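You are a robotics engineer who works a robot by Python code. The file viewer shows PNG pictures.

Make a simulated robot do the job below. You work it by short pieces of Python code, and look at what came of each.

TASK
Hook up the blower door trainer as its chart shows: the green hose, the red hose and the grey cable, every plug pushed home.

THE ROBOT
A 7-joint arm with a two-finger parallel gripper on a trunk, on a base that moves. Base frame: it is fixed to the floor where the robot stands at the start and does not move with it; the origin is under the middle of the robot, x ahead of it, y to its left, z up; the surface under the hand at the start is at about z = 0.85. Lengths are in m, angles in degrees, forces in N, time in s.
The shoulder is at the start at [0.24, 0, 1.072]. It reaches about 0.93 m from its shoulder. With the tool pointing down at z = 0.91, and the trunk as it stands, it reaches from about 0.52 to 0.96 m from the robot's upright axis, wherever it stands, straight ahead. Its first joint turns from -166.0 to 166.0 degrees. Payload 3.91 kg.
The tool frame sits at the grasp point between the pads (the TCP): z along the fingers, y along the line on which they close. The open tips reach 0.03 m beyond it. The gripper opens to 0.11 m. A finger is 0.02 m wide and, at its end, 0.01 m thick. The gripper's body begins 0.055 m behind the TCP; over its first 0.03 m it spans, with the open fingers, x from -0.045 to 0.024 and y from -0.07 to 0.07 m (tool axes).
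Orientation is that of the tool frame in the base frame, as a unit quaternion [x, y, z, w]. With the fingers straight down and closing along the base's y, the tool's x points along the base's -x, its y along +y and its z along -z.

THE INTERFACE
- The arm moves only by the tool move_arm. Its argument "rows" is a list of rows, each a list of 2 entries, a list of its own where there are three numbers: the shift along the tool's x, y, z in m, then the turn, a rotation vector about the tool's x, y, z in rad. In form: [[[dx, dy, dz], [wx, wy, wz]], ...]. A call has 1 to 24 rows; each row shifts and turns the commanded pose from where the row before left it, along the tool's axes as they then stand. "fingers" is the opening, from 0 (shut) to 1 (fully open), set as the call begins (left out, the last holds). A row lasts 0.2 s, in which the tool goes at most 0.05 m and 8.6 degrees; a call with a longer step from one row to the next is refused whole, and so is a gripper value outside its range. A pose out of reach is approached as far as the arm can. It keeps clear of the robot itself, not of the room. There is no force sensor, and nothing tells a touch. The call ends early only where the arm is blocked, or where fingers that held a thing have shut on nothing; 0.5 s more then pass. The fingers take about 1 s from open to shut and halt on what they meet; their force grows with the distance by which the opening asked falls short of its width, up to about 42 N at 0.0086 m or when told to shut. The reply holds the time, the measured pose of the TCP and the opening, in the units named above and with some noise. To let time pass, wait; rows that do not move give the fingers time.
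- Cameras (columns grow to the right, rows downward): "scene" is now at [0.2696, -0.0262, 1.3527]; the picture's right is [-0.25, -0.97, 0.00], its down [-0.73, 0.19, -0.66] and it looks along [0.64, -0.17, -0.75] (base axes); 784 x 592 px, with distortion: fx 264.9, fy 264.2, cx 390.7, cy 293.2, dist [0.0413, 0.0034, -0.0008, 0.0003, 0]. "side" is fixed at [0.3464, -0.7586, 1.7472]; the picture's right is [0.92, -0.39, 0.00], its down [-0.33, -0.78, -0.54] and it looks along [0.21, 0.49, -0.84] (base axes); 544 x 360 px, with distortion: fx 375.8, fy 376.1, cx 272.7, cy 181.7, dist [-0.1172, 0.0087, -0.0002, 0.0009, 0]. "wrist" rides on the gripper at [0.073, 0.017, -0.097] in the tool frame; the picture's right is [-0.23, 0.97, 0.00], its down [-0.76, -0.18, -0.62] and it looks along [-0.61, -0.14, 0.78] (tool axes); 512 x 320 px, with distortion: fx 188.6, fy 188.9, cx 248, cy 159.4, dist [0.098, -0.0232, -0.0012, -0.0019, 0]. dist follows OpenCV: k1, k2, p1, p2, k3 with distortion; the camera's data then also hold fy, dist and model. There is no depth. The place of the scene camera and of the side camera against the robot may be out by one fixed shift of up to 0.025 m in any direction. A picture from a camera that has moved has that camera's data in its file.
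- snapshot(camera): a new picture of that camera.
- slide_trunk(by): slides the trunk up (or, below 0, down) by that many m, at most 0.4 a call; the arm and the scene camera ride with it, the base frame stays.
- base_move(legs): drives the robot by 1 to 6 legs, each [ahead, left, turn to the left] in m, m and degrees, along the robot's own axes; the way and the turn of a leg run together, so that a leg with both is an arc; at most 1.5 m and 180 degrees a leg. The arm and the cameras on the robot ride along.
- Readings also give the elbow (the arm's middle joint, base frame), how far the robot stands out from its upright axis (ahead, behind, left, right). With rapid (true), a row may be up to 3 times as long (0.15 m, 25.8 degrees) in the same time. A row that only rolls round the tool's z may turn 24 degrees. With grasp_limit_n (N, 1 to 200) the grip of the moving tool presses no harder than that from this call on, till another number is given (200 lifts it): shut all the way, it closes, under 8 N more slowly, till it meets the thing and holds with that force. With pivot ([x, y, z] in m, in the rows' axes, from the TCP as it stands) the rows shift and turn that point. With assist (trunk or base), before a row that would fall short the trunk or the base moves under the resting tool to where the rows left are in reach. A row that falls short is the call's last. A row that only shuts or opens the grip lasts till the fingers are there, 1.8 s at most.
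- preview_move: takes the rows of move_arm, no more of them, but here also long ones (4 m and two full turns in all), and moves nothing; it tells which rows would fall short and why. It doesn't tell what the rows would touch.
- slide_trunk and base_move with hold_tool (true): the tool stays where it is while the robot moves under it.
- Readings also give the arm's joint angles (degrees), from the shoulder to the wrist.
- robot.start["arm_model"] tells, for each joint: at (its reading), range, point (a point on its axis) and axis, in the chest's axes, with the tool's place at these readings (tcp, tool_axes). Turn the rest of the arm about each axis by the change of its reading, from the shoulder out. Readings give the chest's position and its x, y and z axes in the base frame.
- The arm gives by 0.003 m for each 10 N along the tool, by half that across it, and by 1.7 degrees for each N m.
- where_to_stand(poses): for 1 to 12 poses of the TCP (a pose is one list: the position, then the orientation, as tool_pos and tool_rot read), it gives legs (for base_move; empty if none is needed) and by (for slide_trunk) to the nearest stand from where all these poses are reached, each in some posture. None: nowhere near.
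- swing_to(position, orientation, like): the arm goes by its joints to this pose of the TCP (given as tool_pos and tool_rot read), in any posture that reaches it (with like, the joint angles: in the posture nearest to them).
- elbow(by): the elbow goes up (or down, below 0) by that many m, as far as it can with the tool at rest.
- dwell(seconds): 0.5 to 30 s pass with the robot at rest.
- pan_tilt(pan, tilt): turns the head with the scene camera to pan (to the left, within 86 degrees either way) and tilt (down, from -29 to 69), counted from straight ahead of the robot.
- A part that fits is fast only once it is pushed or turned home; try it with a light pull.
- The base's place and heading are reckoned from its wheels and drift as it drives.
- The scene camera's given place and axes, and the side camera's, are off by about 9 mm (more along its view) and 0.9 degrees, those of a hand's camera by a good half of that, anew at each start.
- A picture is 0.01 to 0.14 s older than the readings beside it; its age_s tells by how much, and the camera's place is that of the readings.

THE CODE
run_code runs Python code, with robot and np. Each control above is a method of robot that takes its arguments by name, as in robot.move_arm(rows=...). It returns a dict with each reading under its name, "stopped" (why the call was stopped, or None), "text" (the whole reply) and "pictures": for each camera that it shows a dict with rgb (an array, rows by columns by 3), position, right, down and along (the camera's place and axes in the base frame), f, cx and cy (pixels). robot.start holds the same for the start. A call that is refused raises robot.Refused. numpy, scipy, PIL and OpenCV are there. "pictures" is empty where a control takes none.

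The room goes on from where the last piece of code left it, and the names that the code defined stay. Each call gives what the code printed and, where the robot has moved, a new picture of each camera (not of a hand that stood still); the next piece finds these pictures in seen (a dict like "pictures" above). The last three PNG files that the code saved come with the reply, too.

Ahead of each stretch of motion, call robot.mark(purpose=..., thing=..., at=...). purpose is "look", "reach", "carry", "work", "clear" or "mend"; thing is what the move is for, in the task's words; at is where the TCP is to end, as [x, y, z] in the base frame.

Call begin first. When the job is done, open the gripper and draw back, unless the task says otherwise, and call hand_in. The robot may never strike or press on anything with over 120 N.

Request:
begin()

```text
The code runs in /workdir/runs/start0.
time: 0.0
tool_pos: [0.4799, -0.0466, 1.1183]
tool_rot: [0.0, 1.0, 0.0, 0.0]
grip_width: 0.11
joint angles: [-63.9, 107.9, 47.0, 133.4, 46.1, 105.2, 97.3]
elbow: [0.4109, 0.2886, 1.2062]
trunk travel left (down, up): [-0.587, 0.095]
robot x, y, heading: [0.0018, -0.0012, 0.1]
stands out: [0.524, 0.34, 0.356, 0.34]
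chest position: [0.1395, 0.0012, 1.0731]
chest axes: [[1.0, 0.0, 0.0], [0.0, 1.0, 0.0], [0.0, 0.0, 1.0]]
head pan, tilt: [-14.7, 48.8]
at 0 s; pictures: scene, wrist, side
```

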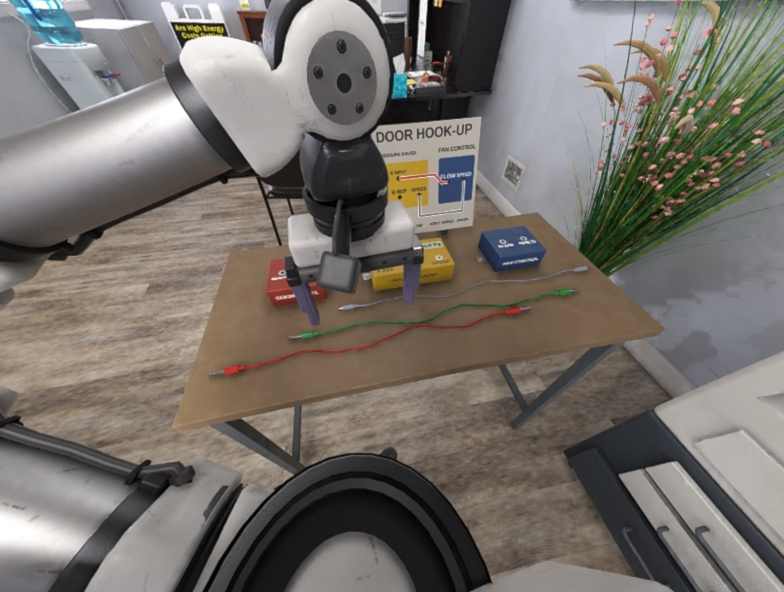

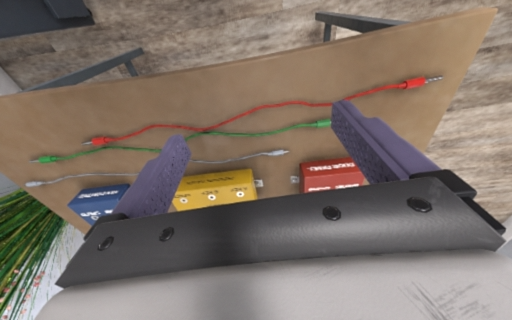

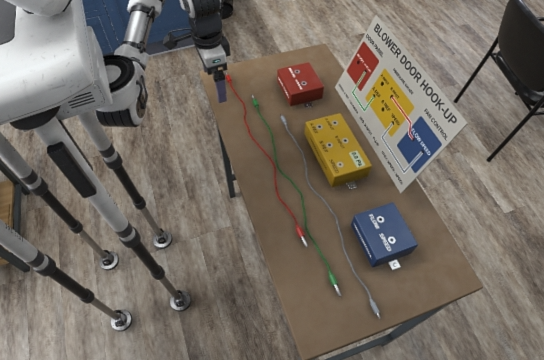

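```python
from PIL import Image
import cv2
S=robot.start
print({k:(v if k!='pictures' else list(v)) for k,v in S.items()})
for c,p in S['pictures'].items():
    print(c,{k:v for k,v in p.items() if k!='rgb'})
def crop(p,box,s,name):
    im=Image.fromarray(p['rgb'] if isinstance(p,dict) else p).crop(box)
    im=im.resize((int(im.width*s),int(im.height*s)),Image.BICUBIC); im.save(name)
P=S['pictures']
crop(P['side'],(320,0,480,200),6,'a.png')
crop(P['scene'],(250,100,600,350),4,'b.png')
crop(P['side'],(200,40,440,330),4,'c.png')
```

```text
{'stopped': None, 'text': 'time: 0.0\ntool_pos: [0.4799, -0.0466, 1.1183]\ntool_rot: [0.0, 1.0, 0.0, 0.0]\ngrip_width: 0.11\njoint angles: [-63.9, 107.9, 47.0, 133.4, 46.1, 105.2, 97.3]\nelbow: [0.4109, 0.2886, 1.2062]\ntrunk travel left (down, up): [-0.587, 0.095]\nrobot x, y, heading: [0.0018, -0.0012, 0.1]\nstands out: [0.524, 0.34, 0.356, 0.34]\nchest position: [0.1395, 0.0012, 1.0731]\nchest axes: [[1.0, 0.0, 0.0], [0.0, 1.0, 0.0], [0.0, 0.0, 1.0]]\nhead pan, tilt: [-14.7, 48.8]', 'time': 0.0, 'tool_pos': [0.4799, -0.0466, 1.1183], 'tool_rot': [0.0, 1.0, 0.0, 0.0], 'grip_width': 0.11, 'joint angles': [-63.9, 107.9, 47.0, 133.4, 46.1, 105.2, 97.3], 'elbow': [0.4109, 0.2886, 1.2062], 'trunk travel left (down, up)': [-0.587, 0.095], 'robot x, y, heading': [0.0018, -0.0012, 0.1], 'stands out': [0.524, 0.34, 0.356, 0.34], 'chest position': [0.1395, 0.0012, 1.0731], 'chest axes': [[1.0, 0.0, 0.0], [0.0, 1.0, 0.0], [0.0, 0.0, 1.0]], 'head pan, tilt': [-14.7, 48.8], 'pictures': ['scene', 'wrist', 'side'], 'arm_model': {'at': [-63.88, 107.86, 46.97, 133.36, 46.14, 105.17, 97.3], 'range': [[-164.0, 164.0], [-66.0, 124.0], [-147.0, 147.0], [2.0, 147.0], [-164.0, 164.0], [-115.0, 115.0], [-172.0, 172.0]], 'point': [[0.1, 0.0, 0.1], [0.1, 0.0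, 0.0], [0.1453, 0.0923, 0.0331], [0.2708, 0.2897, 0.1333], [0.3093, 0.189, 0.1871], [0.3393, -0.0454, 0.2511], [0.3393, -0.0454, 0.1811]], 'axis': [[0.0, 0.0, -1.0], [0.8979, -0.4403, 0.0], [0.4191, 0.8546, 0.3067], [0.7114, -0.0992, -0.6958], [0.1225, -0.9574, 0.2617], [0.9919, 0.127, 0.0002], [0.0002, 0.0001, -1.0]], 'slides': [False, False, False, False, False, False, False], 'tcp': [0.3393, -0.0454, 0.0461], 'tool_axes': [[-1.0, 0.0001, -0.0002], [0.0001, 1.0, 0.0001], [0.0002, 0.0001, -1.0]]}}
scene {'position': array([ 0.2696, -0.0262,  1.3527]), 'right': array([-0.2539, -0.9672,  0.    ]), 'down': array([-0.7273,  0.1909, -0.6592]), 'along': array([ 0.6376, -0.1674, -0.7519]), 'f': 264.9, 'cx': 390.7, 'cy': 293.2, 'fy': 264.2, 'dist': array([ 0.0413,  0.0034, -0.0008,  0.0003,  0.    ]), 'model': 'radial', 'age_s': 0.088}
wrist {'position': array([ 0.4057, -0.0291,  1.2162]), 'right': array([2.289e-01, 9.734e-01, 5.000e-04]), 'down': array([ 0.7618, -0.1795,  0.6225]), 'along': array([ 0.6061, -0.1421, -0.7826]), 'f': 188.6, 'cx': 248.0, 'cy': 159.4, 'fy': 188.9, 'dist': array([ 0.098 , -0.0232, -0.0012, -0.0019,  0.    ]), 'model': 'radial', 'age_s': 0.094}
side {'position': array([ 0.3464, -0.7586,  1.7472]), 'right': array([ 0.9223, -0.3865,  0.    ]), 'down': array([-0.3263, -0.7785, -0.5362]), 'along': array([ 0.2073,  0.4945, -0.8441]), 'f': 375.8, 'cx': 272.7, 'cy': 181.7, 'fy': 376.1, 'dist': array([-0.1172,  0.0087, -0.0002,  0.0009,  0.    ]), 'model': 'radial', 'age_s': 0.089}
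at 0 s; pictures: a.png, b.png, c.png
```

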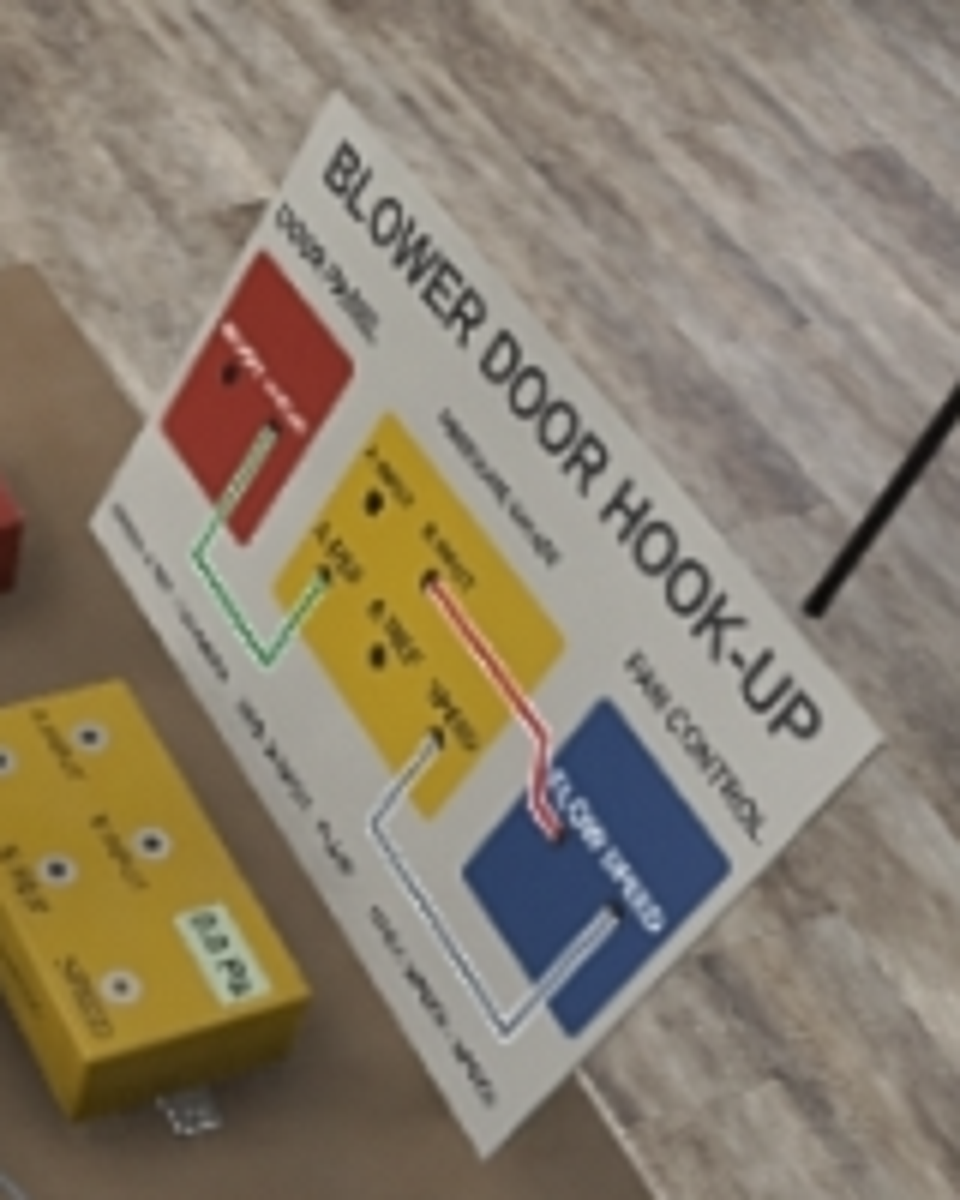

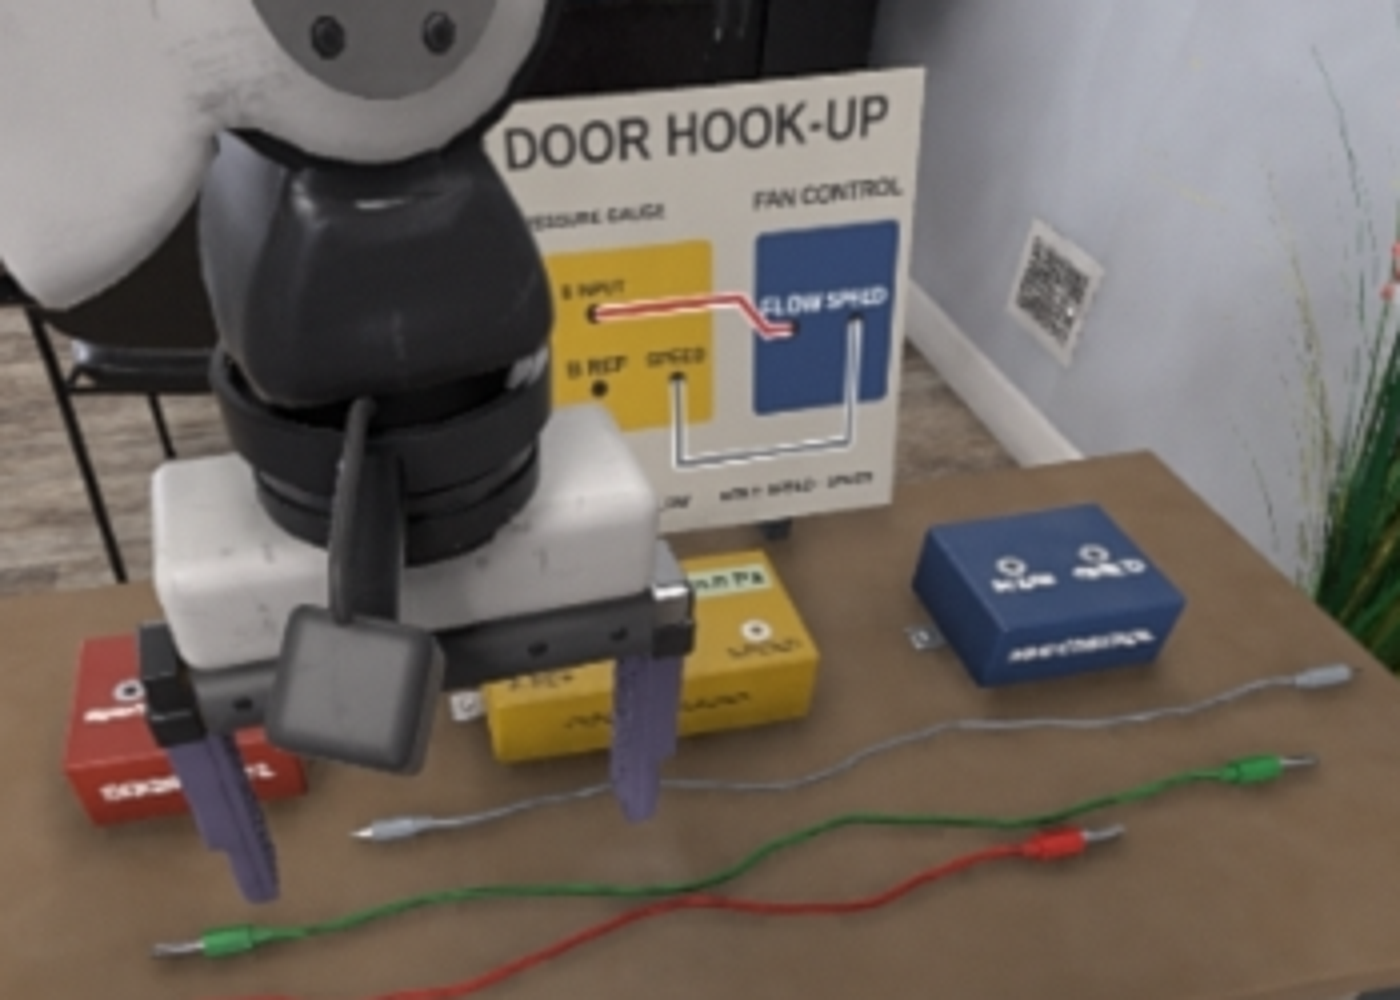

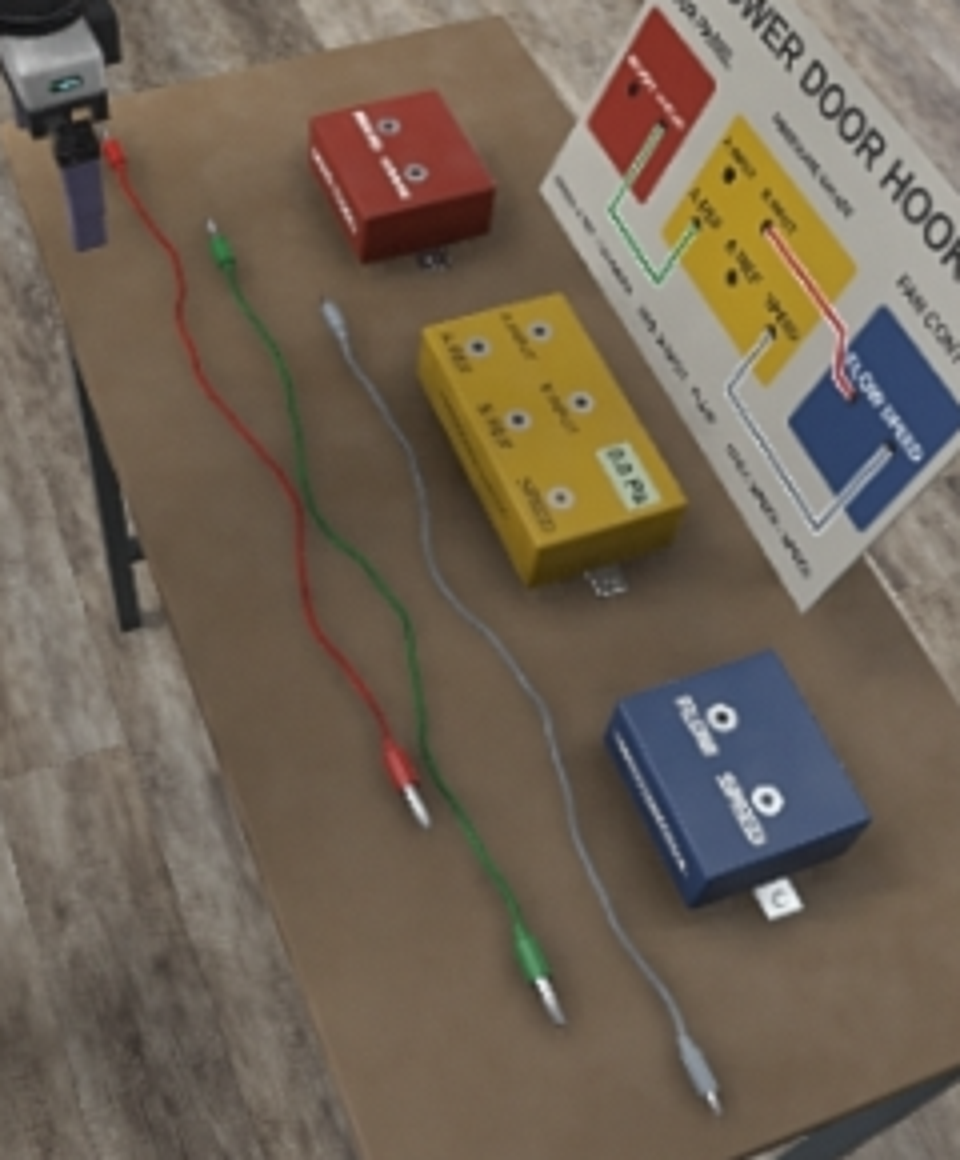

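```python
from scipy.spatial.transform import Rotation as Rot, Slerp
from scipy.optimize import least_squares
np.set_printoptions(precision=4,suppress=True,linewidth=160)
def K(p): return np.array([[p['f'],0,p['cx']],[0,p['fy'],p['cy']],[0,0,1.]])
def Rc(p):
    M=np.array([p['right'],p['down'],p['along']]).T
    u,s,vt=np.linalg.svd(M); return u@vt
def ray(p,uv):
    n=cv2.undistortPointsIter(np.array([[uv]],float),K(p),np.array(p['dist'],float),None,None,(3,50,1e-9))[0,0]
    d=Rc(p)@np.array([n[0],n[1],1.]); return np.array(p['position'],float),d/np.linalg.norm(d)
def proj(p,X):
    X=np.atleast_2d(X).astype(float); Y=(X-p['position'])@Rc(p)
    return cv2.projectPoints(Y,np.zeros(3),np.zeros(3),K(p),np.array(p['dist'],float))[0][:,0].squeeze()
def onz(p,uv,z):
    o,d=ray(p,uv); return o+d*(z-o[2])/d[2]
def tri(obs):
    A=np.zeros((3,3));b=np.zeros(3)
    for p,uv in obs:
        o,d=ray(p,uv); M=np.eye(3)-np.outer(d,d); A+=M;b+=M@o
    X=np.linalg.solve(A,b)
    return X,[np.round(proj(p,X)-uv,1).tolist() for p,uv in obs]
def avg(cam,n=6):
    acc=0;ps=[]
    for i in range(n):
        r=robot.snapshot(camera=cam); p=r['pictures'][cam]; acc=acc+p['rgb'].astype(float); ps.append(r)
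    q=dict(p); q['rgb']=np.clip(acc/n+.5,0,255).astype(np.uint8)
    for k in ['position','right','down','along']: q[k]=np.mean([r['pictures'][cam][k] for r in ps],0)
    q['raw']=[{k:v for k,v in r.items() if k!='pictures'} for r in ps]
    return q
A0={c:avg(c,8) for c in ['scene','side','wrist']}
print(A0['wrist']['raw'][0],A0['wrist']['raw'][-1])
crop(A0['side'],(265,30,395,130),9,'a.png')
crop(A0['wrist'],(0,50,512,240),3,'b.png')
crop(A0['scene'],(195,240,400,400),7,'c.png')
```

```text
{'stopped': None, 'text': 'taken', 'taken': ''} {'stopped': None, 'text': 'taken', 'taken': ''}
at 0 s; pictures: a.png, b.png, c.png
```

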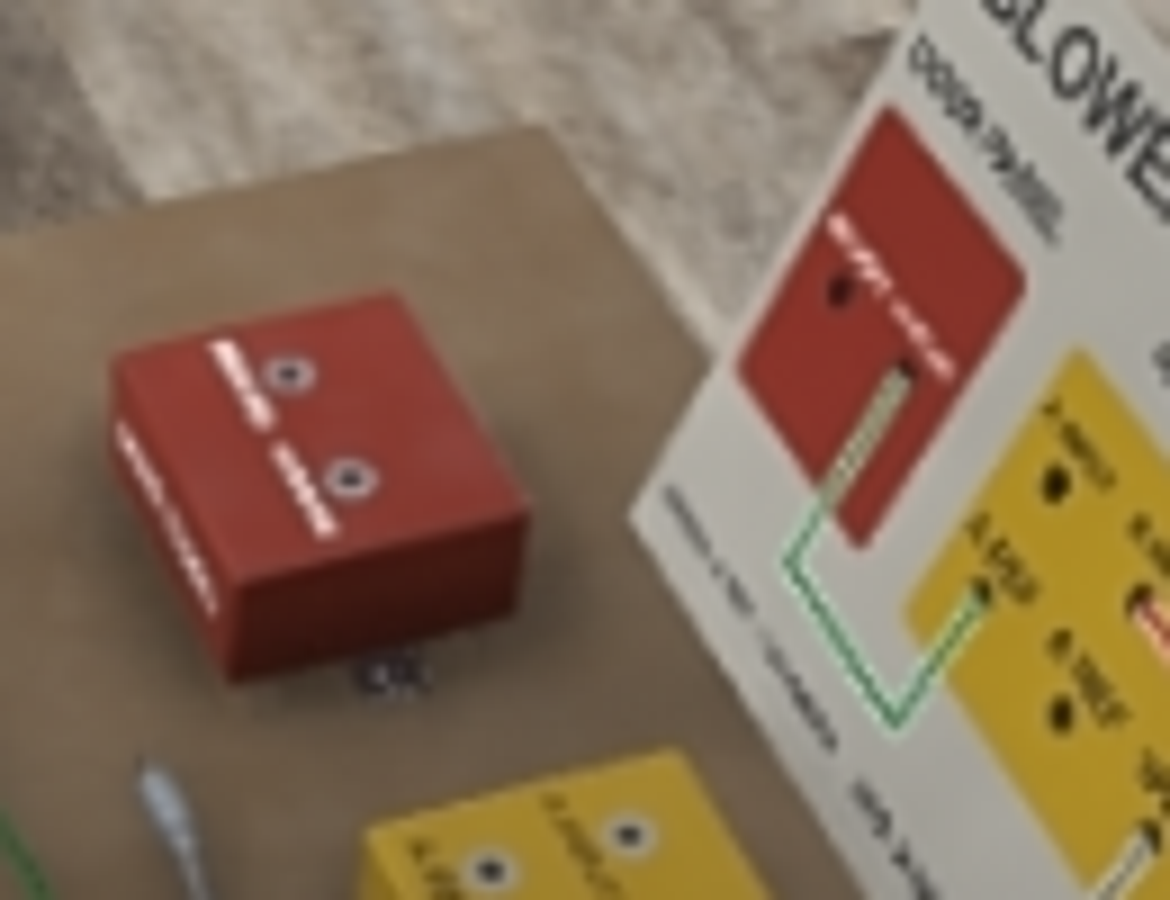

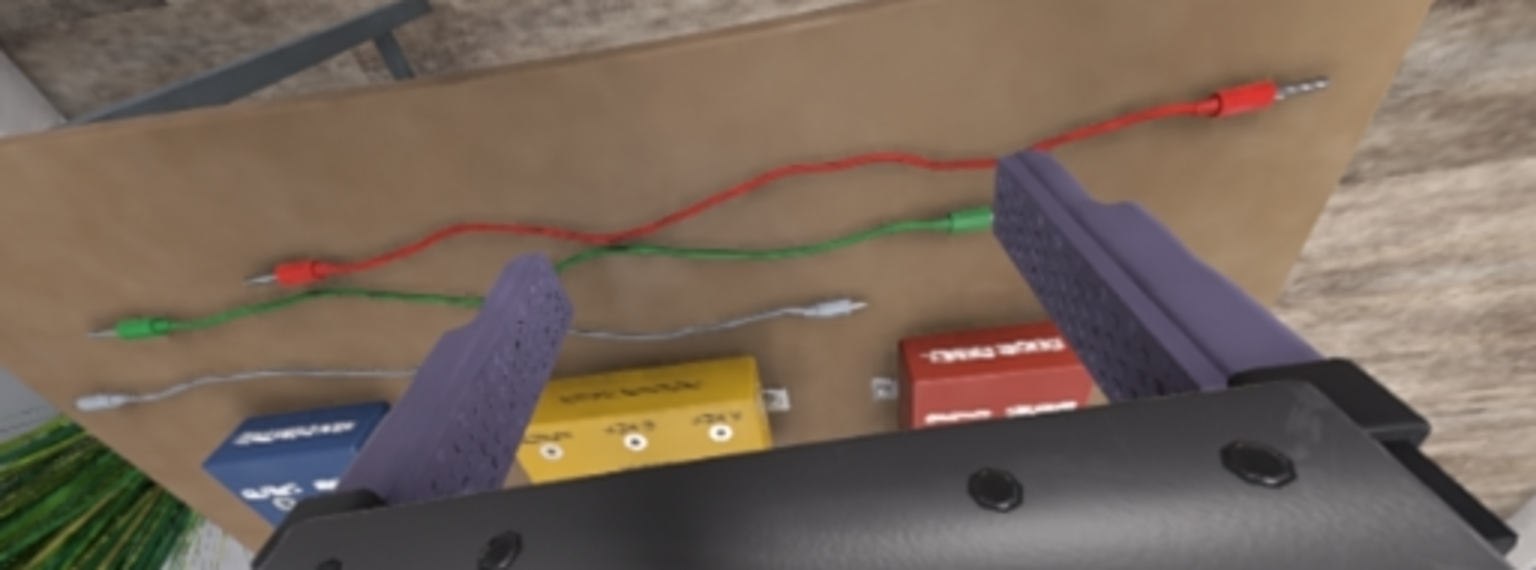

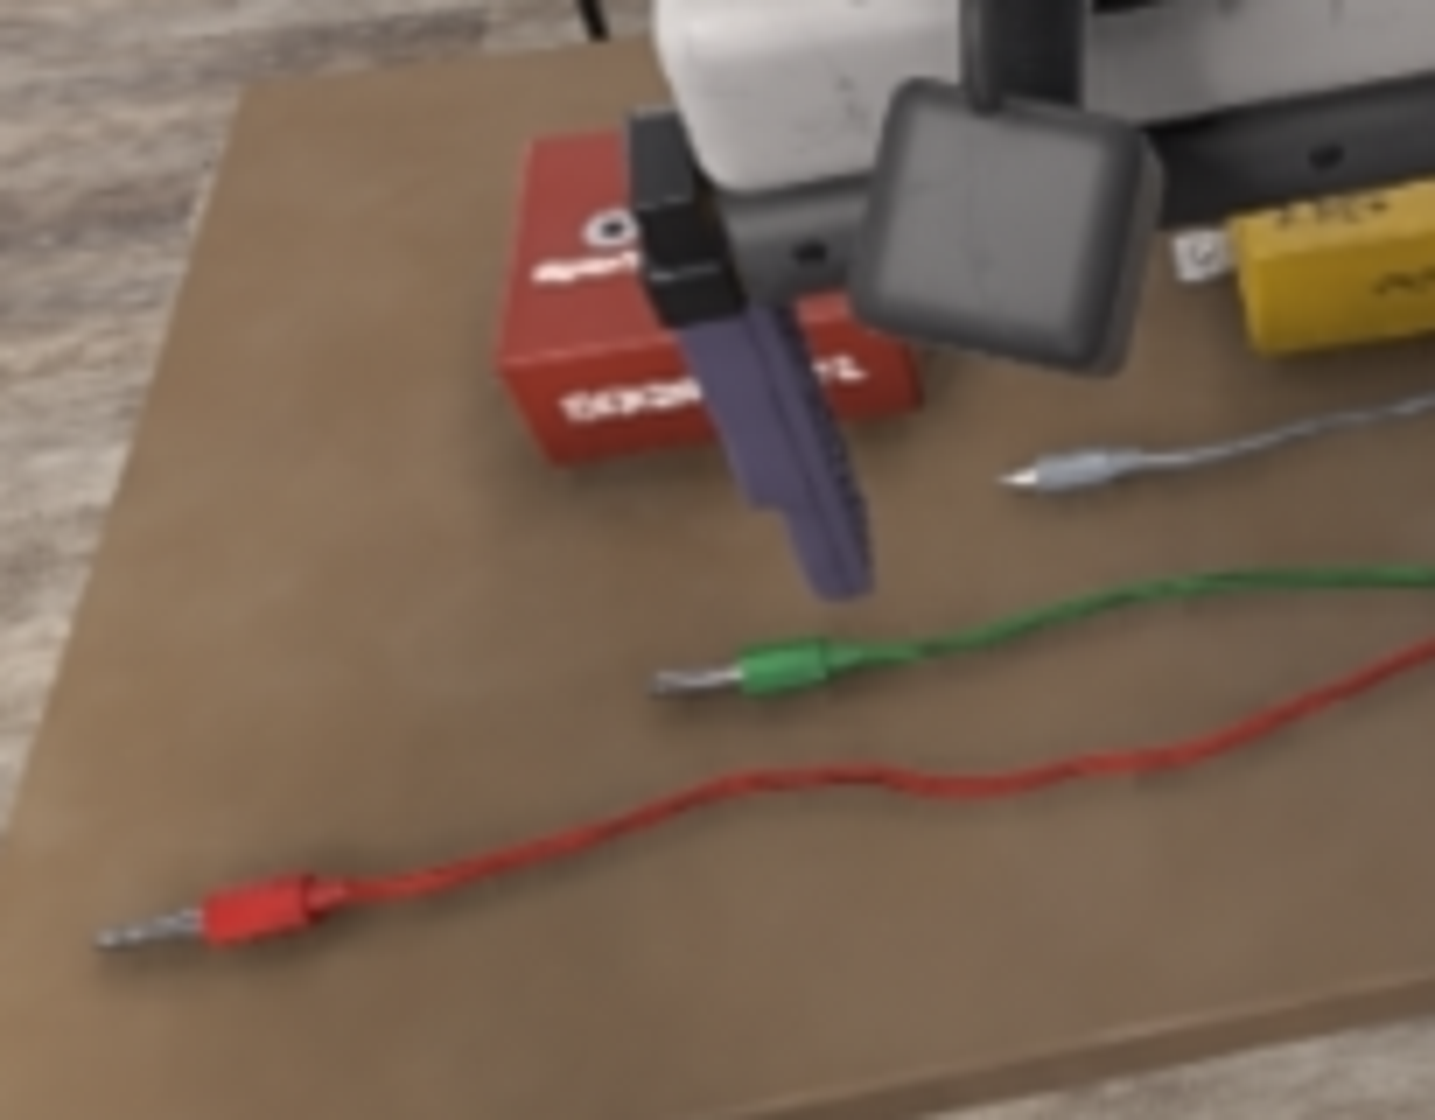

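```python
def px(o,s,d): return {k:np.array([o[0]+(v[0]+.5)/s-.5,o[1]+(v[1]+.5)/s-.5]) for k,v in d.items()}
o_side=px((200,40),4,dict(rLf=(111,143),rLb=(121,168),gLt=(211,222),gLf=(216,238),gLb=(226,264),yLt=(325,296),yLf=(328,304),yLb=(339,330),rRt=(427,826),rRf=(410,788),rRb=(395,752),gRt=(561,1022),gRf=(541,980),gRb=(523,940),yRt=(718,1112),yRf=(708,1092),yRb=(690,1050),DL=(388,126),DR=(415,173),AREF=(477,347),AIN=(539,331),BREF=(517,420),BIN=(581,402),SPD=(560,497),FLOW=(721,717),SPDb=(767,801)))
o_scene=px((250,100),4,dict(gLt=(153,950),gLf=(204,944),gLb=(250,938),yLt=(353,834),yLf=(372,831),yLb=(415,827),rRt=(1122,831),rRf=(1084,839),rRb=(1036,847),gRt=(1316,762),gRf=(1280,766),gRb=(1235,771),yRt=(1362,671),yRf=(1346,674),yRb=(1300,680),DL=(128,691),SPD=(755,630),FLOW=(1010,566),SPDb=(1094,553)))
o_scene.update(px((195,240),7,dict(rLt=(98,940),rLf=(205,920),rLb=(305,900))))
o_wrist=px((0,50),3,dict(rLt=(1329,83),rLf=(1275,93),rLb=(1220,103),gLb=(950,221),yLt=(866,305),yLf=(851,306),yLb=(812,311),rRt=(245,281),rRf=(277,275),rRb=(315,271),gRt=(88,336),gRf=(118,331),gRb=(155,328),AREF=(720,432),BREF=(635,441),SPD=(551,451)))
W={}
for k in sorted(set(o_side)|set(o_scene)):
    obs=[(A0[c],o[k]) for c,o in [('side',o_side),('scene',o_scene),('wrist',o_wrist)] if k in o]
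    if len(obs)>1:
        X,e=tri(obs);W[k]=X;print(k,X,e)
```

```text
AREF [ 0.7573 -0.1331  0.8954] [[-0.0, 0.1], [0.0, 0.1]]
BREF [ 0.7523 -0.2063  0.8953] [[-0.2, 0.3], [0.2, 0.3]]
DL [0.7992 0.1159 0.8905] [[-0.2, 0.6], [-0.6, -0.7]]
FLOW [ 0.7625 -0.4699  0.8976] [[-0.2, 0.2], [-0.1, -0.2]]
SPD [ 0.7471 -0.2793  0.8961] [[-0.5, 0.7], [-0.2, -0.2], [0.3, 0.5]]
SPDb [ 0.7591 -0.5314  0.8981] [[-0.1, 0.1], [-0.1, -0.1]]
gLb [0.6319 0.0667 0.841 ] [[-0.3, 0.2], [-2.0, -0.5], [-2.0, 0.0]]
gLf [0.6306 0.0875 0.8489] [[-0.6, 1.0], [-0.9, -1.3]]
gLt [0.6376 0.1158 0.8408] [[-0.3, 0.5], [-0.5, -0.7]]
gRb [ 0.5898 -0.5389  0.8506] [[-1.0, 0.7], [-0.3, 0.8], [0.4, 2.0]]
gRf [ 0.5868 -0.5664  0.8513] [[-1.4, 1.1], [-0.8, 0.7], [0.4, 2.3]]
gRt [ 0.5867 -0.5936  0.8487] [[-1.5, 1.1], [-0.6, 0.3], [0.7, 1.9]]
rLb [0.5916 0.2207 0.8355] [[-0.6, -0.8], [-3.6, -0.2], [-6.9, 0.6]]
rLf [0.5898 0.2442 0.8434] [[-0.9, -0.3], [-4.1, -1.1], [-7.2, 0.8]]
rLt [0.5663 0.2432 0.8858] [[-1.6, -2.5], [-2.0, -2.9]]
rRb [ 0.5697 -0.3919  0.8493] [[-1.3, 0.9], [-0.4, 0.3], [0.6, 1.9]]
rRf [ 0.5671 -0.4198  0.8506] [[-1.4, 1.1], [-0.9, 0.4], [0.2, 2.3]]
rRt [ 0.5675 -0.4468  0.8484] [[-1.1, 0.8], [-0.6, 0.6], [0.3, 2.1]]
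yLb [ 0.6868 -0.0391  0.8439] [[-0.4, 0.6], [-0.7, -1.2], [-0.2, -0.4]]
yLf [ 0.6896 -0.0105  0.8441] [[-0.4, 0.6], [-1.8, -0.8], [-1.3, 0.0]]
yLt [0.6925 0.0012 0.8415] [[-0.3, 0.4], [-1.9, -0.8], [-1.5, -0.2]]
yRb [ 0.6546 -0.6389  0.8472] [[-0.1, 0.1], [-0.1, -0.1]]
yRf [ 0.6495 -0.666   0.8517] [[-0.4, 0.4], [-0.4, -0.4]]
yRt [ 0.6494 -0.6785  0.8512] [[-0.4, 0.3], [-0.3, -0.3]]
at 0 s; pictures: none, as the robot has not moved
```

```python
for i in range(3):
    p=robot.snapshot(camera='wrist')['pictures']['wrist']; print(p['position'],p['right'],p['down'],p['along'],p['age_s'], np.abs(p['rgb'].astype(float)-A0['wrist']['rgb']).mean())
crop(A0['side'],(170,0,260,110),10,'a.png')
crop(A0['wrist'],(90,80,460,240),4,'b.png')
crop(A0['scene'],(270,180,440,340),7,'c.png')
print([m for m in dir(robot) if not m.startswith('_')])
import time
```

```text
[ 0.4057 -0.0291  1.2162] [0.2289 0.9734 0.0005] [ 0.7618 -0.1795  0.6225] [ 0.6061 -0.1421 -0.7826] 0.094 0.90146484375
[ 0.4057 -0.0291  1.2162] [0.2289 0.9734 0.0005] [ 0.7618 -0.1795  0.6225] [ 0.6061 -0.1421 -0.7826] 0.094 2.212058512369792
[ 0.4057 -0.0291  1.2162] [0.2289 0.9734 0.0005] [ 0.7618 -0.1795  0.6225] [ 0.6061 -0.1421 -0.7826] 0.094 6.523069254557291
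['Refused', 'start']
at 0 s; pictures: a.png, b.png, c.png
```

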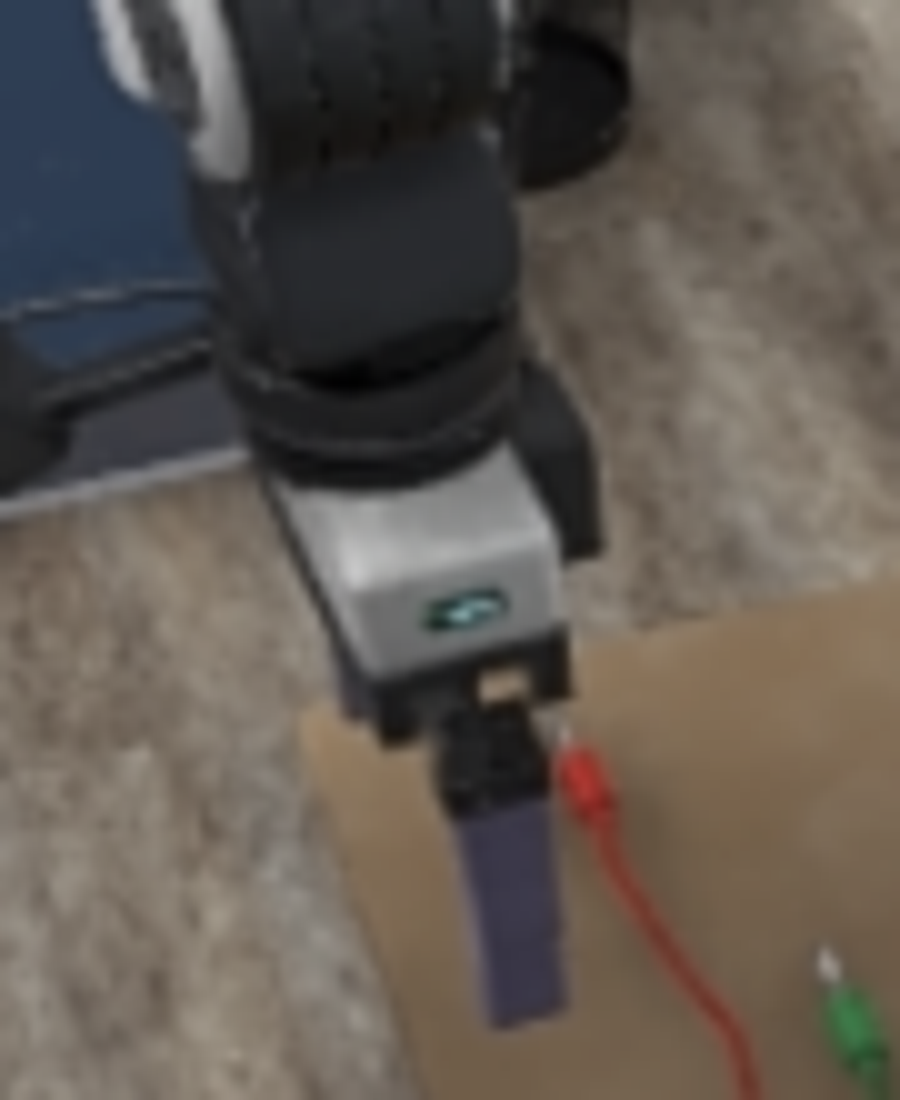

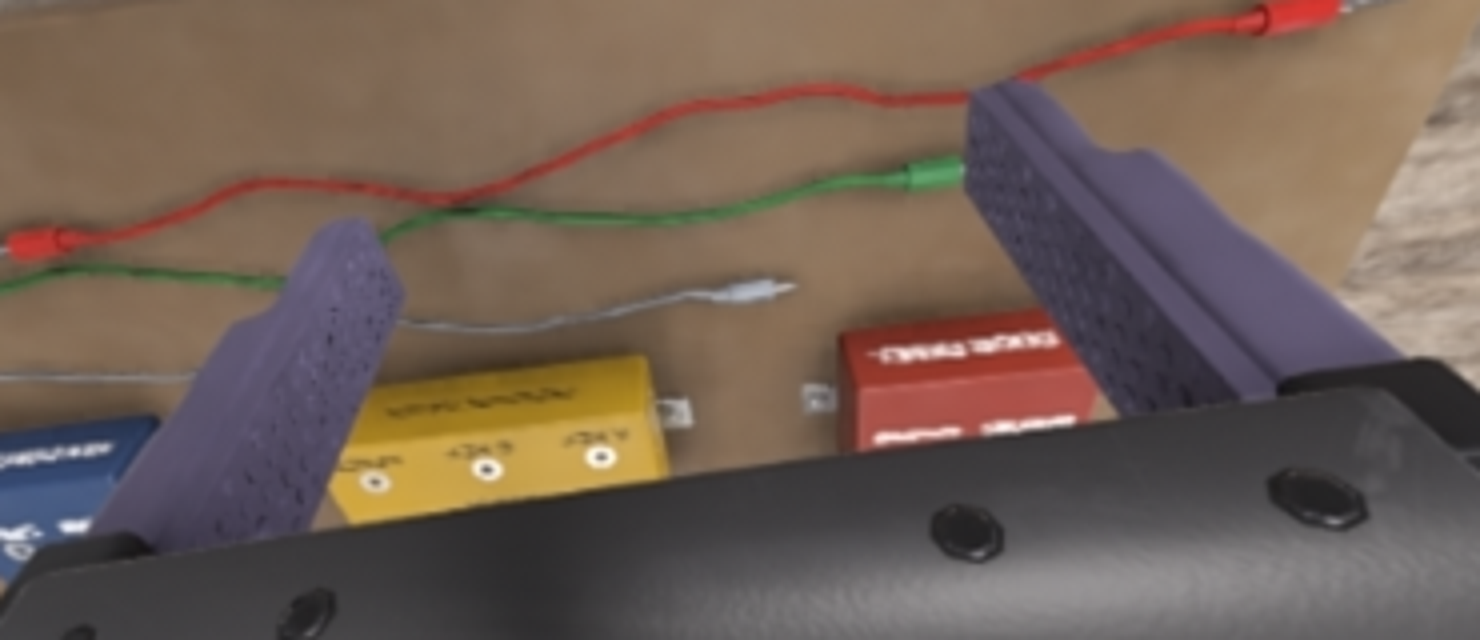

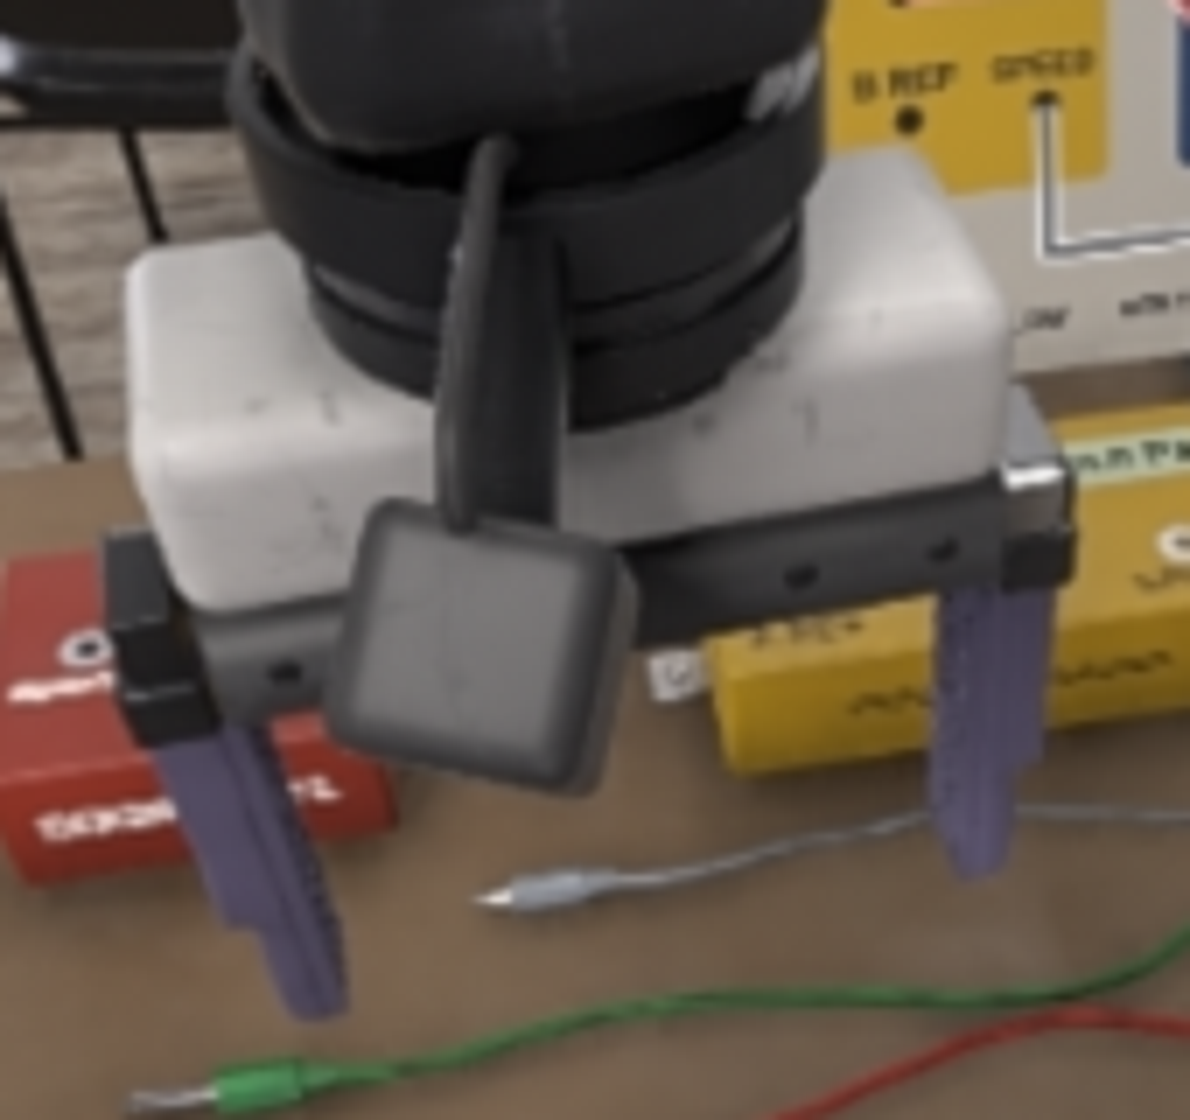

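```python
def T_of(r): return np.array(r['tool_pos'],float),Rot.from_quat(r['tool_rot']).as_matrix()
p0,R0=T_of(S)
print('cam in tool',R0.T@(A0['wrist']['position']-p0)); RM=R0.T@Rc(A0['wrist']); print(RM)
fo=px((90,80),4,{(.01,.055,.03):(968,95),(-.01,.055,.03):(966,190),(.01,-.055,.03):(365,220),(-.01,-.055,.03):(405,292)})
for k,v in fo.items(): print(k,v,proj(A0['wrist'],p0+R0@k), proj(A0['scene'],p0+R0@k),proj(A0['side'],p0+R0@k))
AM=S['arm_model']; q0=np.array(AM['at']); QR=np.array(AM['range'])
PT=np.array(AM['point']);AX=np.array(AM['axis']);AX/=np.linalg.norm(AX,axis=1)[:,None]
chest=np.array(S['chest position'])
def fk(q,full=False):
    R=np.eye(3);t=np.zeros(3);pts=[];axs=[]
    for i in range(7):
        pts.append(R@PT[i]+t+chest);axs.append(R@AX[i])
        Ri=cv2.Rodrigues(AX[i]*np.radians(q[i]-q0[i]))[0]
        t=t+R@(PT[i]-Ri@PT[i]);R=R@Ri
    p=R@np.array(AM['tcp'])+t+chest;Rt=R@np.array(AM['tool_axes']).T
    return (p,Rt,np.array(pts),np.array(axs)) if full else (p,Rt)
def ik(p,R,q,it=60):
    q=np.array(q,float)
    for _ in range(it):
        pp,RR,pts,axs=fk(q,True)
        e=np.r_[p-pp,.2*Rot.from_matrix(R@RR.T).as_rotvec()]
        if np.linalg.norm(e)<1e-5:break
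        J=np.r_[np.cross(axs,pp-pts).T,.2*axs.T]
        dq=J.T@np.linalg.solve(J@J.T+1e-4*np.eye(6),e)
        dq=np.degrees(dq);dq*=min(1,15/np.abs(dq).max())
        q=np.clip(q+dq,QR[:,0],QR[:,1])
    return q,np.linalg.norm(e)
UP=np.array([0,0,1.])
def hd(deg): return np.array([np.cos(np.radians(deg)),np.sin(np.radians(deg)),0])
def Rpick(head,t,s=1):
    d=hd(head);t=np.radians(t);z=d*np.sin(t)-UP*np.cos(t);x=s*(d*np.cos(t)+UP*np.sin(t));return np.array([x,np.cross(z,x),z]).T
def Rins(head,t,s=1): return Rpick(head,90-t,-s)
def interp(pa,Ra,pb,Rb,n):
    sl=Slerp([0,1],Rot.from_matrix([Ra,Rb]));return [(pa+(pb-pa)*u,sl(u).as_matrix()) for u in np.arange(1,n+1)/n]
def track(q,poses):
    worst=0
    for p,R in poses:
        q,e=ik(p,R,q);worst=max(worst,e)
    return q,worst
print(fk(q0)[0],p0)
plugs=dict(gL=([.63,.08,.85],90),gR=([.588,-.555,.85],-93),rL=([.58,.23,.85],90),rR=([.568,-.41,.85],-93),yL=([.69,-.02,.85],85),yR=([.65,-.655,.85],-95))
socks=dict(DR=[.797,.055,.91],AREF=[.757,-.133,.91],BIN=[.815,-.21,.91],SPD=[.747,-.279,.91],FLOW=[.762,-.47,.91],SPDb=[.759,-.531,.91])
for k,(X,h) in plugs.items():
    R=Rpick(h,40);p=np.array(X)-.03*R[:,2]
    q,e=track(q0,interp(p0,R0,p,R,20));print(k,q.round(0),round(e,4),fk(q,True)[2][3])
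for k,X in socks.items():
  for h in (-60,-30,0,30):
    R=Rins(h,40);p=np.array(X)-.03*R[:,2]
    q,e=track(q0,interp(p0,R0,p,R,20));print(k,h,q.round(0),round(e,4),fk(q,True)[2][3])
```

```text
cam in tool [ 0.0742  0.0175 -0.0979]
[[-0.2289 -0.7618 -0.6061]
 [ 0.9734 -0.1795 -0.1421]
 [-0.0005 -0.6225  0.7826]]
(0.01, 0.055, 0.03) [331.625 103.375] [321.5108 105.3751] [320.8475 322.2878] [202.3878  72.1298]
(-0.01, 0.055, 0.03) [331.125 127.125] [321.076  130.1611] [319.4835 309.6146] [209.7346  70.0399]
(0.01, -0.055, 0.03) [180.875 134.625] [176.1263 136.6045] [407.9404 304.2831] [215.1676 100.0713]
(-0.01, -0.055, 0.03) [190.875 152.625] [187.2944 156.459 ] [403.4907 292.9589] [222.9527  97.7359]
[ 0.4788 -0.0442  1.1192] [ 0.4799 -0.0466  1.1183]
gL [-44. 117. 114. 124.  90.  94. 172.] 0.0831 [0.4981 0.2038 1.2246]
gR [  7. 108. 115.  94.  72.  25.   0.] 0.0 [ 0.5797 -0.0718  1.1721]
rL [-63. 124. 123. 132.  98.  78. 172.] 0.1222 [0.4074 0.2626 1.2585]
rR [-15. 113. 112. 119.  83.  21.  -7.] 0.0 [0.5727 0.0594 1.2014]
yL [-28. 110. 112. 110.  90. 101. 172.] 0.0926 [0.5571 0.134  1.1842]
yR [ 22.  95. 107.  59.  61.  41.  25.] 0.0 [ 0.5607 -0.1637  1.0951]
DR -60 [-66.  57.  60. 101.  90.  81. 172.] 0.1549 [0.3932 0.2742 0.8923]
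DR -30 [-78.  70.  79. 119. 110.  59. 172.] 0.0002 [0.3466 0.3254 0.9536]
DR 0 [-72.  81.  88. 128. 138.  69. 119.] 0.0 [0.3839 0.3286 1.02  ]
DR 30 [-56. 101.  98. 123. 135.  87.  76.] 0.0 [0.4686 0.2742 1.1352]
AREF -60 [-62.  85.  89. 119.  90.  44. 172.] 0.0466 [0.4378 0.302  1.0404]
AREF -30 [-58.  81.  88. 131. 131.  61. 131.] 0.0 [0.456  0.2854 1.0164]
AREF 0 [-43. 102.  97. 131. 137.  79.  82.] 0.0 [0.5228 0.2157 1.1407]
AREF 30 [-23. 115. 108. 119. 118.  92.  52.] 0.0 [0.5574 0.1024 1.2129]
BIN -60 [-47.  90.  92. 106.  90.  38. 172.] 0.0297 [0.5125 0.2385 1.0716]
BIN -30 [-42.  87.  90. 117. 132.  58. 124.] 0.0 [0.5288 0.2174 1.053 ]
BIN 0 [-28. 104. 101. 115. 133.  76.  81.] 0.0 [0.5668 0.1334 1.1522]
BIN 30 [-10. 112. 112. 100. 116.  90.  58.] 0.0 [0.5789 0.026  1.1959]
SPD -60 [-42.  77.  84. 117. 112.  53. 163.] 0.0 [0.5264 0.2082 0.9973]
SPD -30 [-33.  95.  94. 124. 137.  63. 105.] 0.0 [0.5587 0.1692 1.1   ]
SPD 0 [-15. 111. 105. 118. 128.  81.  68.] 0.0 [0.5757 0.0573 1.1942]
SPD 30 [  2. 116. 115. 101. 108.  94.  49.] 0.0 [ 0.5696 -0.0422  1.2147]
FLOW -60 [-12.  89.  91.  96. 117.  45. 145.] 0.0 [0.5991 0.0402 1.0669]
FLOW -30 [ -1. 103. 103.  97. 131.  61.  96.] 0.0 [ 0.5929 -0.0282  1.1446]
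FLOW 0 [ 17. 109. 115.  84. 118.  78.  72.] 0.0 [ 0.5601 -0.1287  1.1789]
FLOW 30 [ 34. 104. 122.  55. 105.  94.  65.] 0.0 [ 0.5174 -0.2193  1.1441]
SPDb -60 [ -2.  91.  93.  87. 116.  43. 142.] 0.0 [ 0.6006 -0.0204  1.0796]
SPDb -30 [  9. 103. 106.  87. 127.  59.  96.] 0.0 [ 0.5821 -0.0898  1.1454]
SPDb 0 [ 27. 107. 118.  70. 115.  77.  77.] 0.0 [ 0.5363 -0.186   1.1611]
SPDb 30 [ 51.  95. 124.  21. 106.  92.  79.] 0.0 [ 0.444 -0.297  1.085]
at 0 s; pictures: none, as the robot has not moved
```

```python
rng=np.random.default_rng(0)
def margin(q): return np.minimum(q-QR[:,0],QR[:,1]-q).min()
def sols(p,R,n=60):
    out=[]
    for i in range(n):
        q,e=ik(p,R,rng.uniform(QR[:,0],QR[:,1])*.7,80)
        if e<1e-4 and q[1]>20 and q[2]>0 and all(np.abs(q-o).max()>15 for o in out): out.append(q)
    return sorted(out,key=lambda q:q[2])
for k,sk in [('gL','DR'),('rL','BIN'),('yL','SPD')]:
    X,h=plugs[k];t=40 if k!='yL' else 25
    R=Rpick(h,t);p=np.array(X)-.03*R[:,2]
    for q in sols(p,R,150):
        s=''
        for hh in (-90,-60,-30,0,30,60):
            R2=Rins(hh,t);p2=np.array(socks[sk])-.03*R2[:,2]
            q2,e=track(q,interp(p,R,p+[0,0,.08],R,2)+interp(p+[0,0,.08],R,p2+[0,0,.05],R2,12)+[(p2,R2)])
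            if e<2e-3: s+=f' | {hh}:{q2.round(0)}'
        print(k,q.round(0),fk(q,True)[2][3].round(2),s)
```

```text
gL [ -50.   97.  101.  124.  102.  115. -162.] [0.5  0.25 1.11]  | -90:[ -59.   72.   69.   78.   64.   91. -110.] | -60:[ -71.   66.   71.  101.   81.   71. -143.]
gL [ -50.   97.  101.  124.  -78. -115.   18.] [0.5  0.25 1.11]  | -90:[ -59.   72.   69.   78. -116.  -91.   70.] | -60:[-71.  66.  71. 101. -99. -71.  37.] | -30:[-77.  67.  78. 119. -69. -61.  -7.] | 0:[-71.  75.  85. 128. -41. -73. -56.] | 30:[-57.  88.  91. 123. -38. -95. -94.] | 60:[ -42.   95.   95.  108.  -51. -112. -120.]
gL [-41. 122. 119. 124. -93. -89.  16.] [0.5  0.18 1.25]  | -90:[ -61.   82.   82.   78. -129.  -82.   75.] | -60:[ -74.   81.   84.  101. -113.  -57.   42.] | -30:[-79.  90.  92. 119. -77. -39. -16.] | 0:[-71.  98.  96. 128. -44. -58. -74.] | 30:[ -53.  112.  105.  123.  -50.  -79. -111.] | 60:[ -36.  116.  113.  108.  -70.  -93. -131.]
gL [ -40.  124.  120.  124.   86.   87. -164.] [0.5  0.17 1.26]  | -90:[ -61.   82.   82.   78.   51.   82. -105.] | -60:[ -74.   81.   84.  101.   67.   57. -138.]
rL [ -79.   91.   98.  133.  119.  115. -140.] [0.34 0.35 1.08]  | -90:[ -35.   68.   66.   86.   79.   76. -133.]
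rL [ -78.   97.  101.  133.  -64. -110.   37.] [0.35 0.34 1.11]  | -90:[ -35.   68.   66.   86. -101.  -76.   47.] | -60:[-43.  65.  72. 106. -74. -63.   5.] | -30:[-40.  69.  78. 117. -43. -71. -42.] | 0:[-29.  79.  85. 115. -32. -92. -79.] | 30:[ -14.   86.   88.  100.  -39. -111. -105.] | 60:[   0.  100.  105.   77.  -67. -113. -130.]
rL [-69. 123. 116. 133. -78. -84.  28.] [0.38 0.28 1.26]  | -90:[ -39.   81.   82.   86. -118.  -62.   52.] | -60:[-47.  88.  90. 106. -88. -41.   1.] | -30:[-42.  94.  95. 117. -49. -52. -62.] | 0:[-28. 104. 101. 115. -47. -76. -99.] | 30:[ -11.  109.  108.  100.  -61.  -93. -120.] | 60:[   3.  107.  114.   77.  -76. -106. -133.]
rL [ -68.  124.  117.  133.  102.   83. -152.] [0.38 0.28 1.26]  | -90:[ -39.   81.   82.   86.   62.   62. -128.]
yL [ -41.   86.   89.  113.  104.  115. -154.] [0.53 0.21 1.05]  | -90:[ -37.   53.   65.  100.   83.   66. -137.]
yL [ -41.   87.   90.  113.  -77. -114.   26.] [0.53 0.21 1.06]  | -90:[-37.  53.  65. 100. -97. -66.  43.] | -60:[-45.  51.  77. 121. -56. -53.  -3.] | -30:[-38.  60.  87. 129. -15. -71. -55.] | 0:[ -18.   78.   94.  122.  -13. -103.  -93.] | 30:[   2.  102.  109.  102.  -50. -114. -130.] | 60:[  21.  109.  130.   74.  -84. -113. -142.]
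yL [-36. 115. 110. 113. -96. -86.  24.] [0.53 0.17 1.21]  | -90:[ -43.   73.   85.  100. -118.  -47.   50.] | -60:[-48.  83.  96. 121. -53. -27. -31.] | -30:[-36.  90. 101. 129. -17. -63. -87.] | 0:[ -11.  109.  112.  122.  -35.  -90. -122.] | 30:[   7.  111.  119.  102.  -60. -106. -136.] | 60:[  21.  109.  130.   74.  -84. -113. -142.]
yL [ -32.  124.  119.  113.   77.   76. -154.] [0.52 0.14 1.26]  | -90:[ -43.   75.   87.  100.   59.   45. -129.]
at 0 s; pictures: none, as the robot has not moved
```

```python
CM=np.array([.073,.017,-.097])
def tool_from_cam(p):
    R=Rc(p)@RM.T; return np.array(p['position'])-R@CM,R
pc,Rcmd=tool_from_cam(A0['wrist'])
LOG=[];V={'0':A0}
def plan(way,vmax=.04,wmax=7.5,nmin=2,blend=True):
    Ps=[pc]+[np.array(w[0],float) for w in way];Rs=[Rcmd]+[w[1] for w in way]
    c=[max(np.linalg.norm(Ps[i+1]-Ps[i])/vmax,np.degrees(Rot.from_matrix(Rs[i].T@Rs[i+1]).magnitude())/wmax,1e-3) for i in range(len(way))]
    s=np.r_[0,np.cumsum(c)];L=s[-1]
    n=max(nmin,int(np.ceil(L+1.8)))
    w=np.minimum(1,np.minimum(np.arange(n)+1,n-np.arange(n))/2.7)
    u=np.cumsum(w)/w.sum()*L;u[-1]=L
    sl=Slerp(s,Rot.from_matrix(Rs));Ps=np.array(Ps)
    f=lambda x:np.array([np.interp(x,s,Ps[:,k]) for k in range(3)])
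    out=[]
    for x in u:
        h=min(1.0,x,L-x) if blend else 0
        out.append((np.mean([f(x+h*a) for a in np.linspace(-1,1,9)],0),sl(min(x,L)).as_matrix()))
    return out
def rows_of(poses):
    p,R=pc,Rcmd;rows=[]
    for pn,Rn in poses:
        rows.append([(R.T@(pn-p)).tolist(),Rot.from_matrix(R.T@Rn).as_rotvec().tolist()]);p,R=pn,Rn
    return rows
def report(r):
    pm,Rm=T_of(r)
    print('t',r['time'],'stopped',r['stopped'],'pos',pm,'err mm',((pm-pc)*1e3).round(1),'rot err',np.degrees(Rot.from_matrix(Rm@Rcmd.T).as_rotvec()).round(2),'grip',r['grip_width'],'q',r['joint angles'],'elbow',r['elbow'],'chest',r['chest position'])
    if 'wrist' in r['pictures']:
        pm,Rm=tool_from_cam(r['pictures']['wrist']);print('   by cam: err mm',((pm-pc)*1e3).round(1),np.degrees(Rot.from_matrix(Rm@Rcmd.T).as_rotvec()).round(2))
def go(way,fingers=None,kw={},**k):
    global pc,Rcmd,last
    poses=plan(way,**k)
    while poses:
        part,poses=poses[:24],poses[24:]
        a=dict(rows=rows_of(part),**kw)
        if fingers is not None:a['fingers']=fingers
        last=robot.move_arm(**a);pc,Rcmd=part[-1];LOG.append((pc,Rcmd,last));report(last)
        if last['stopped']: print(last['text']);break
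    return last
def pv(way,**k):
    r=robot.preview_move(rows=rows_of(plan(way,**k)[:24]));print(r['text']);return r
def look(name,n=4):
    V[name]={c:avg(c,n) for c in ['scene','side','wrist']};return V[name]
R=Rpick(-93,45);G=np.array([.588,-.556,.855]);p=G-.13*R[:,2]
way=[(p-.08*R[:,2],Slerp([0,1],Rot.from_matrix([Rcmd,R]))(.9).as_matrix()),(p,R)]
r=pv(way);print(len(plan(way)))
```

```text
every row is in reach
16
at 0 s; pictures: scene, wrist, side
```

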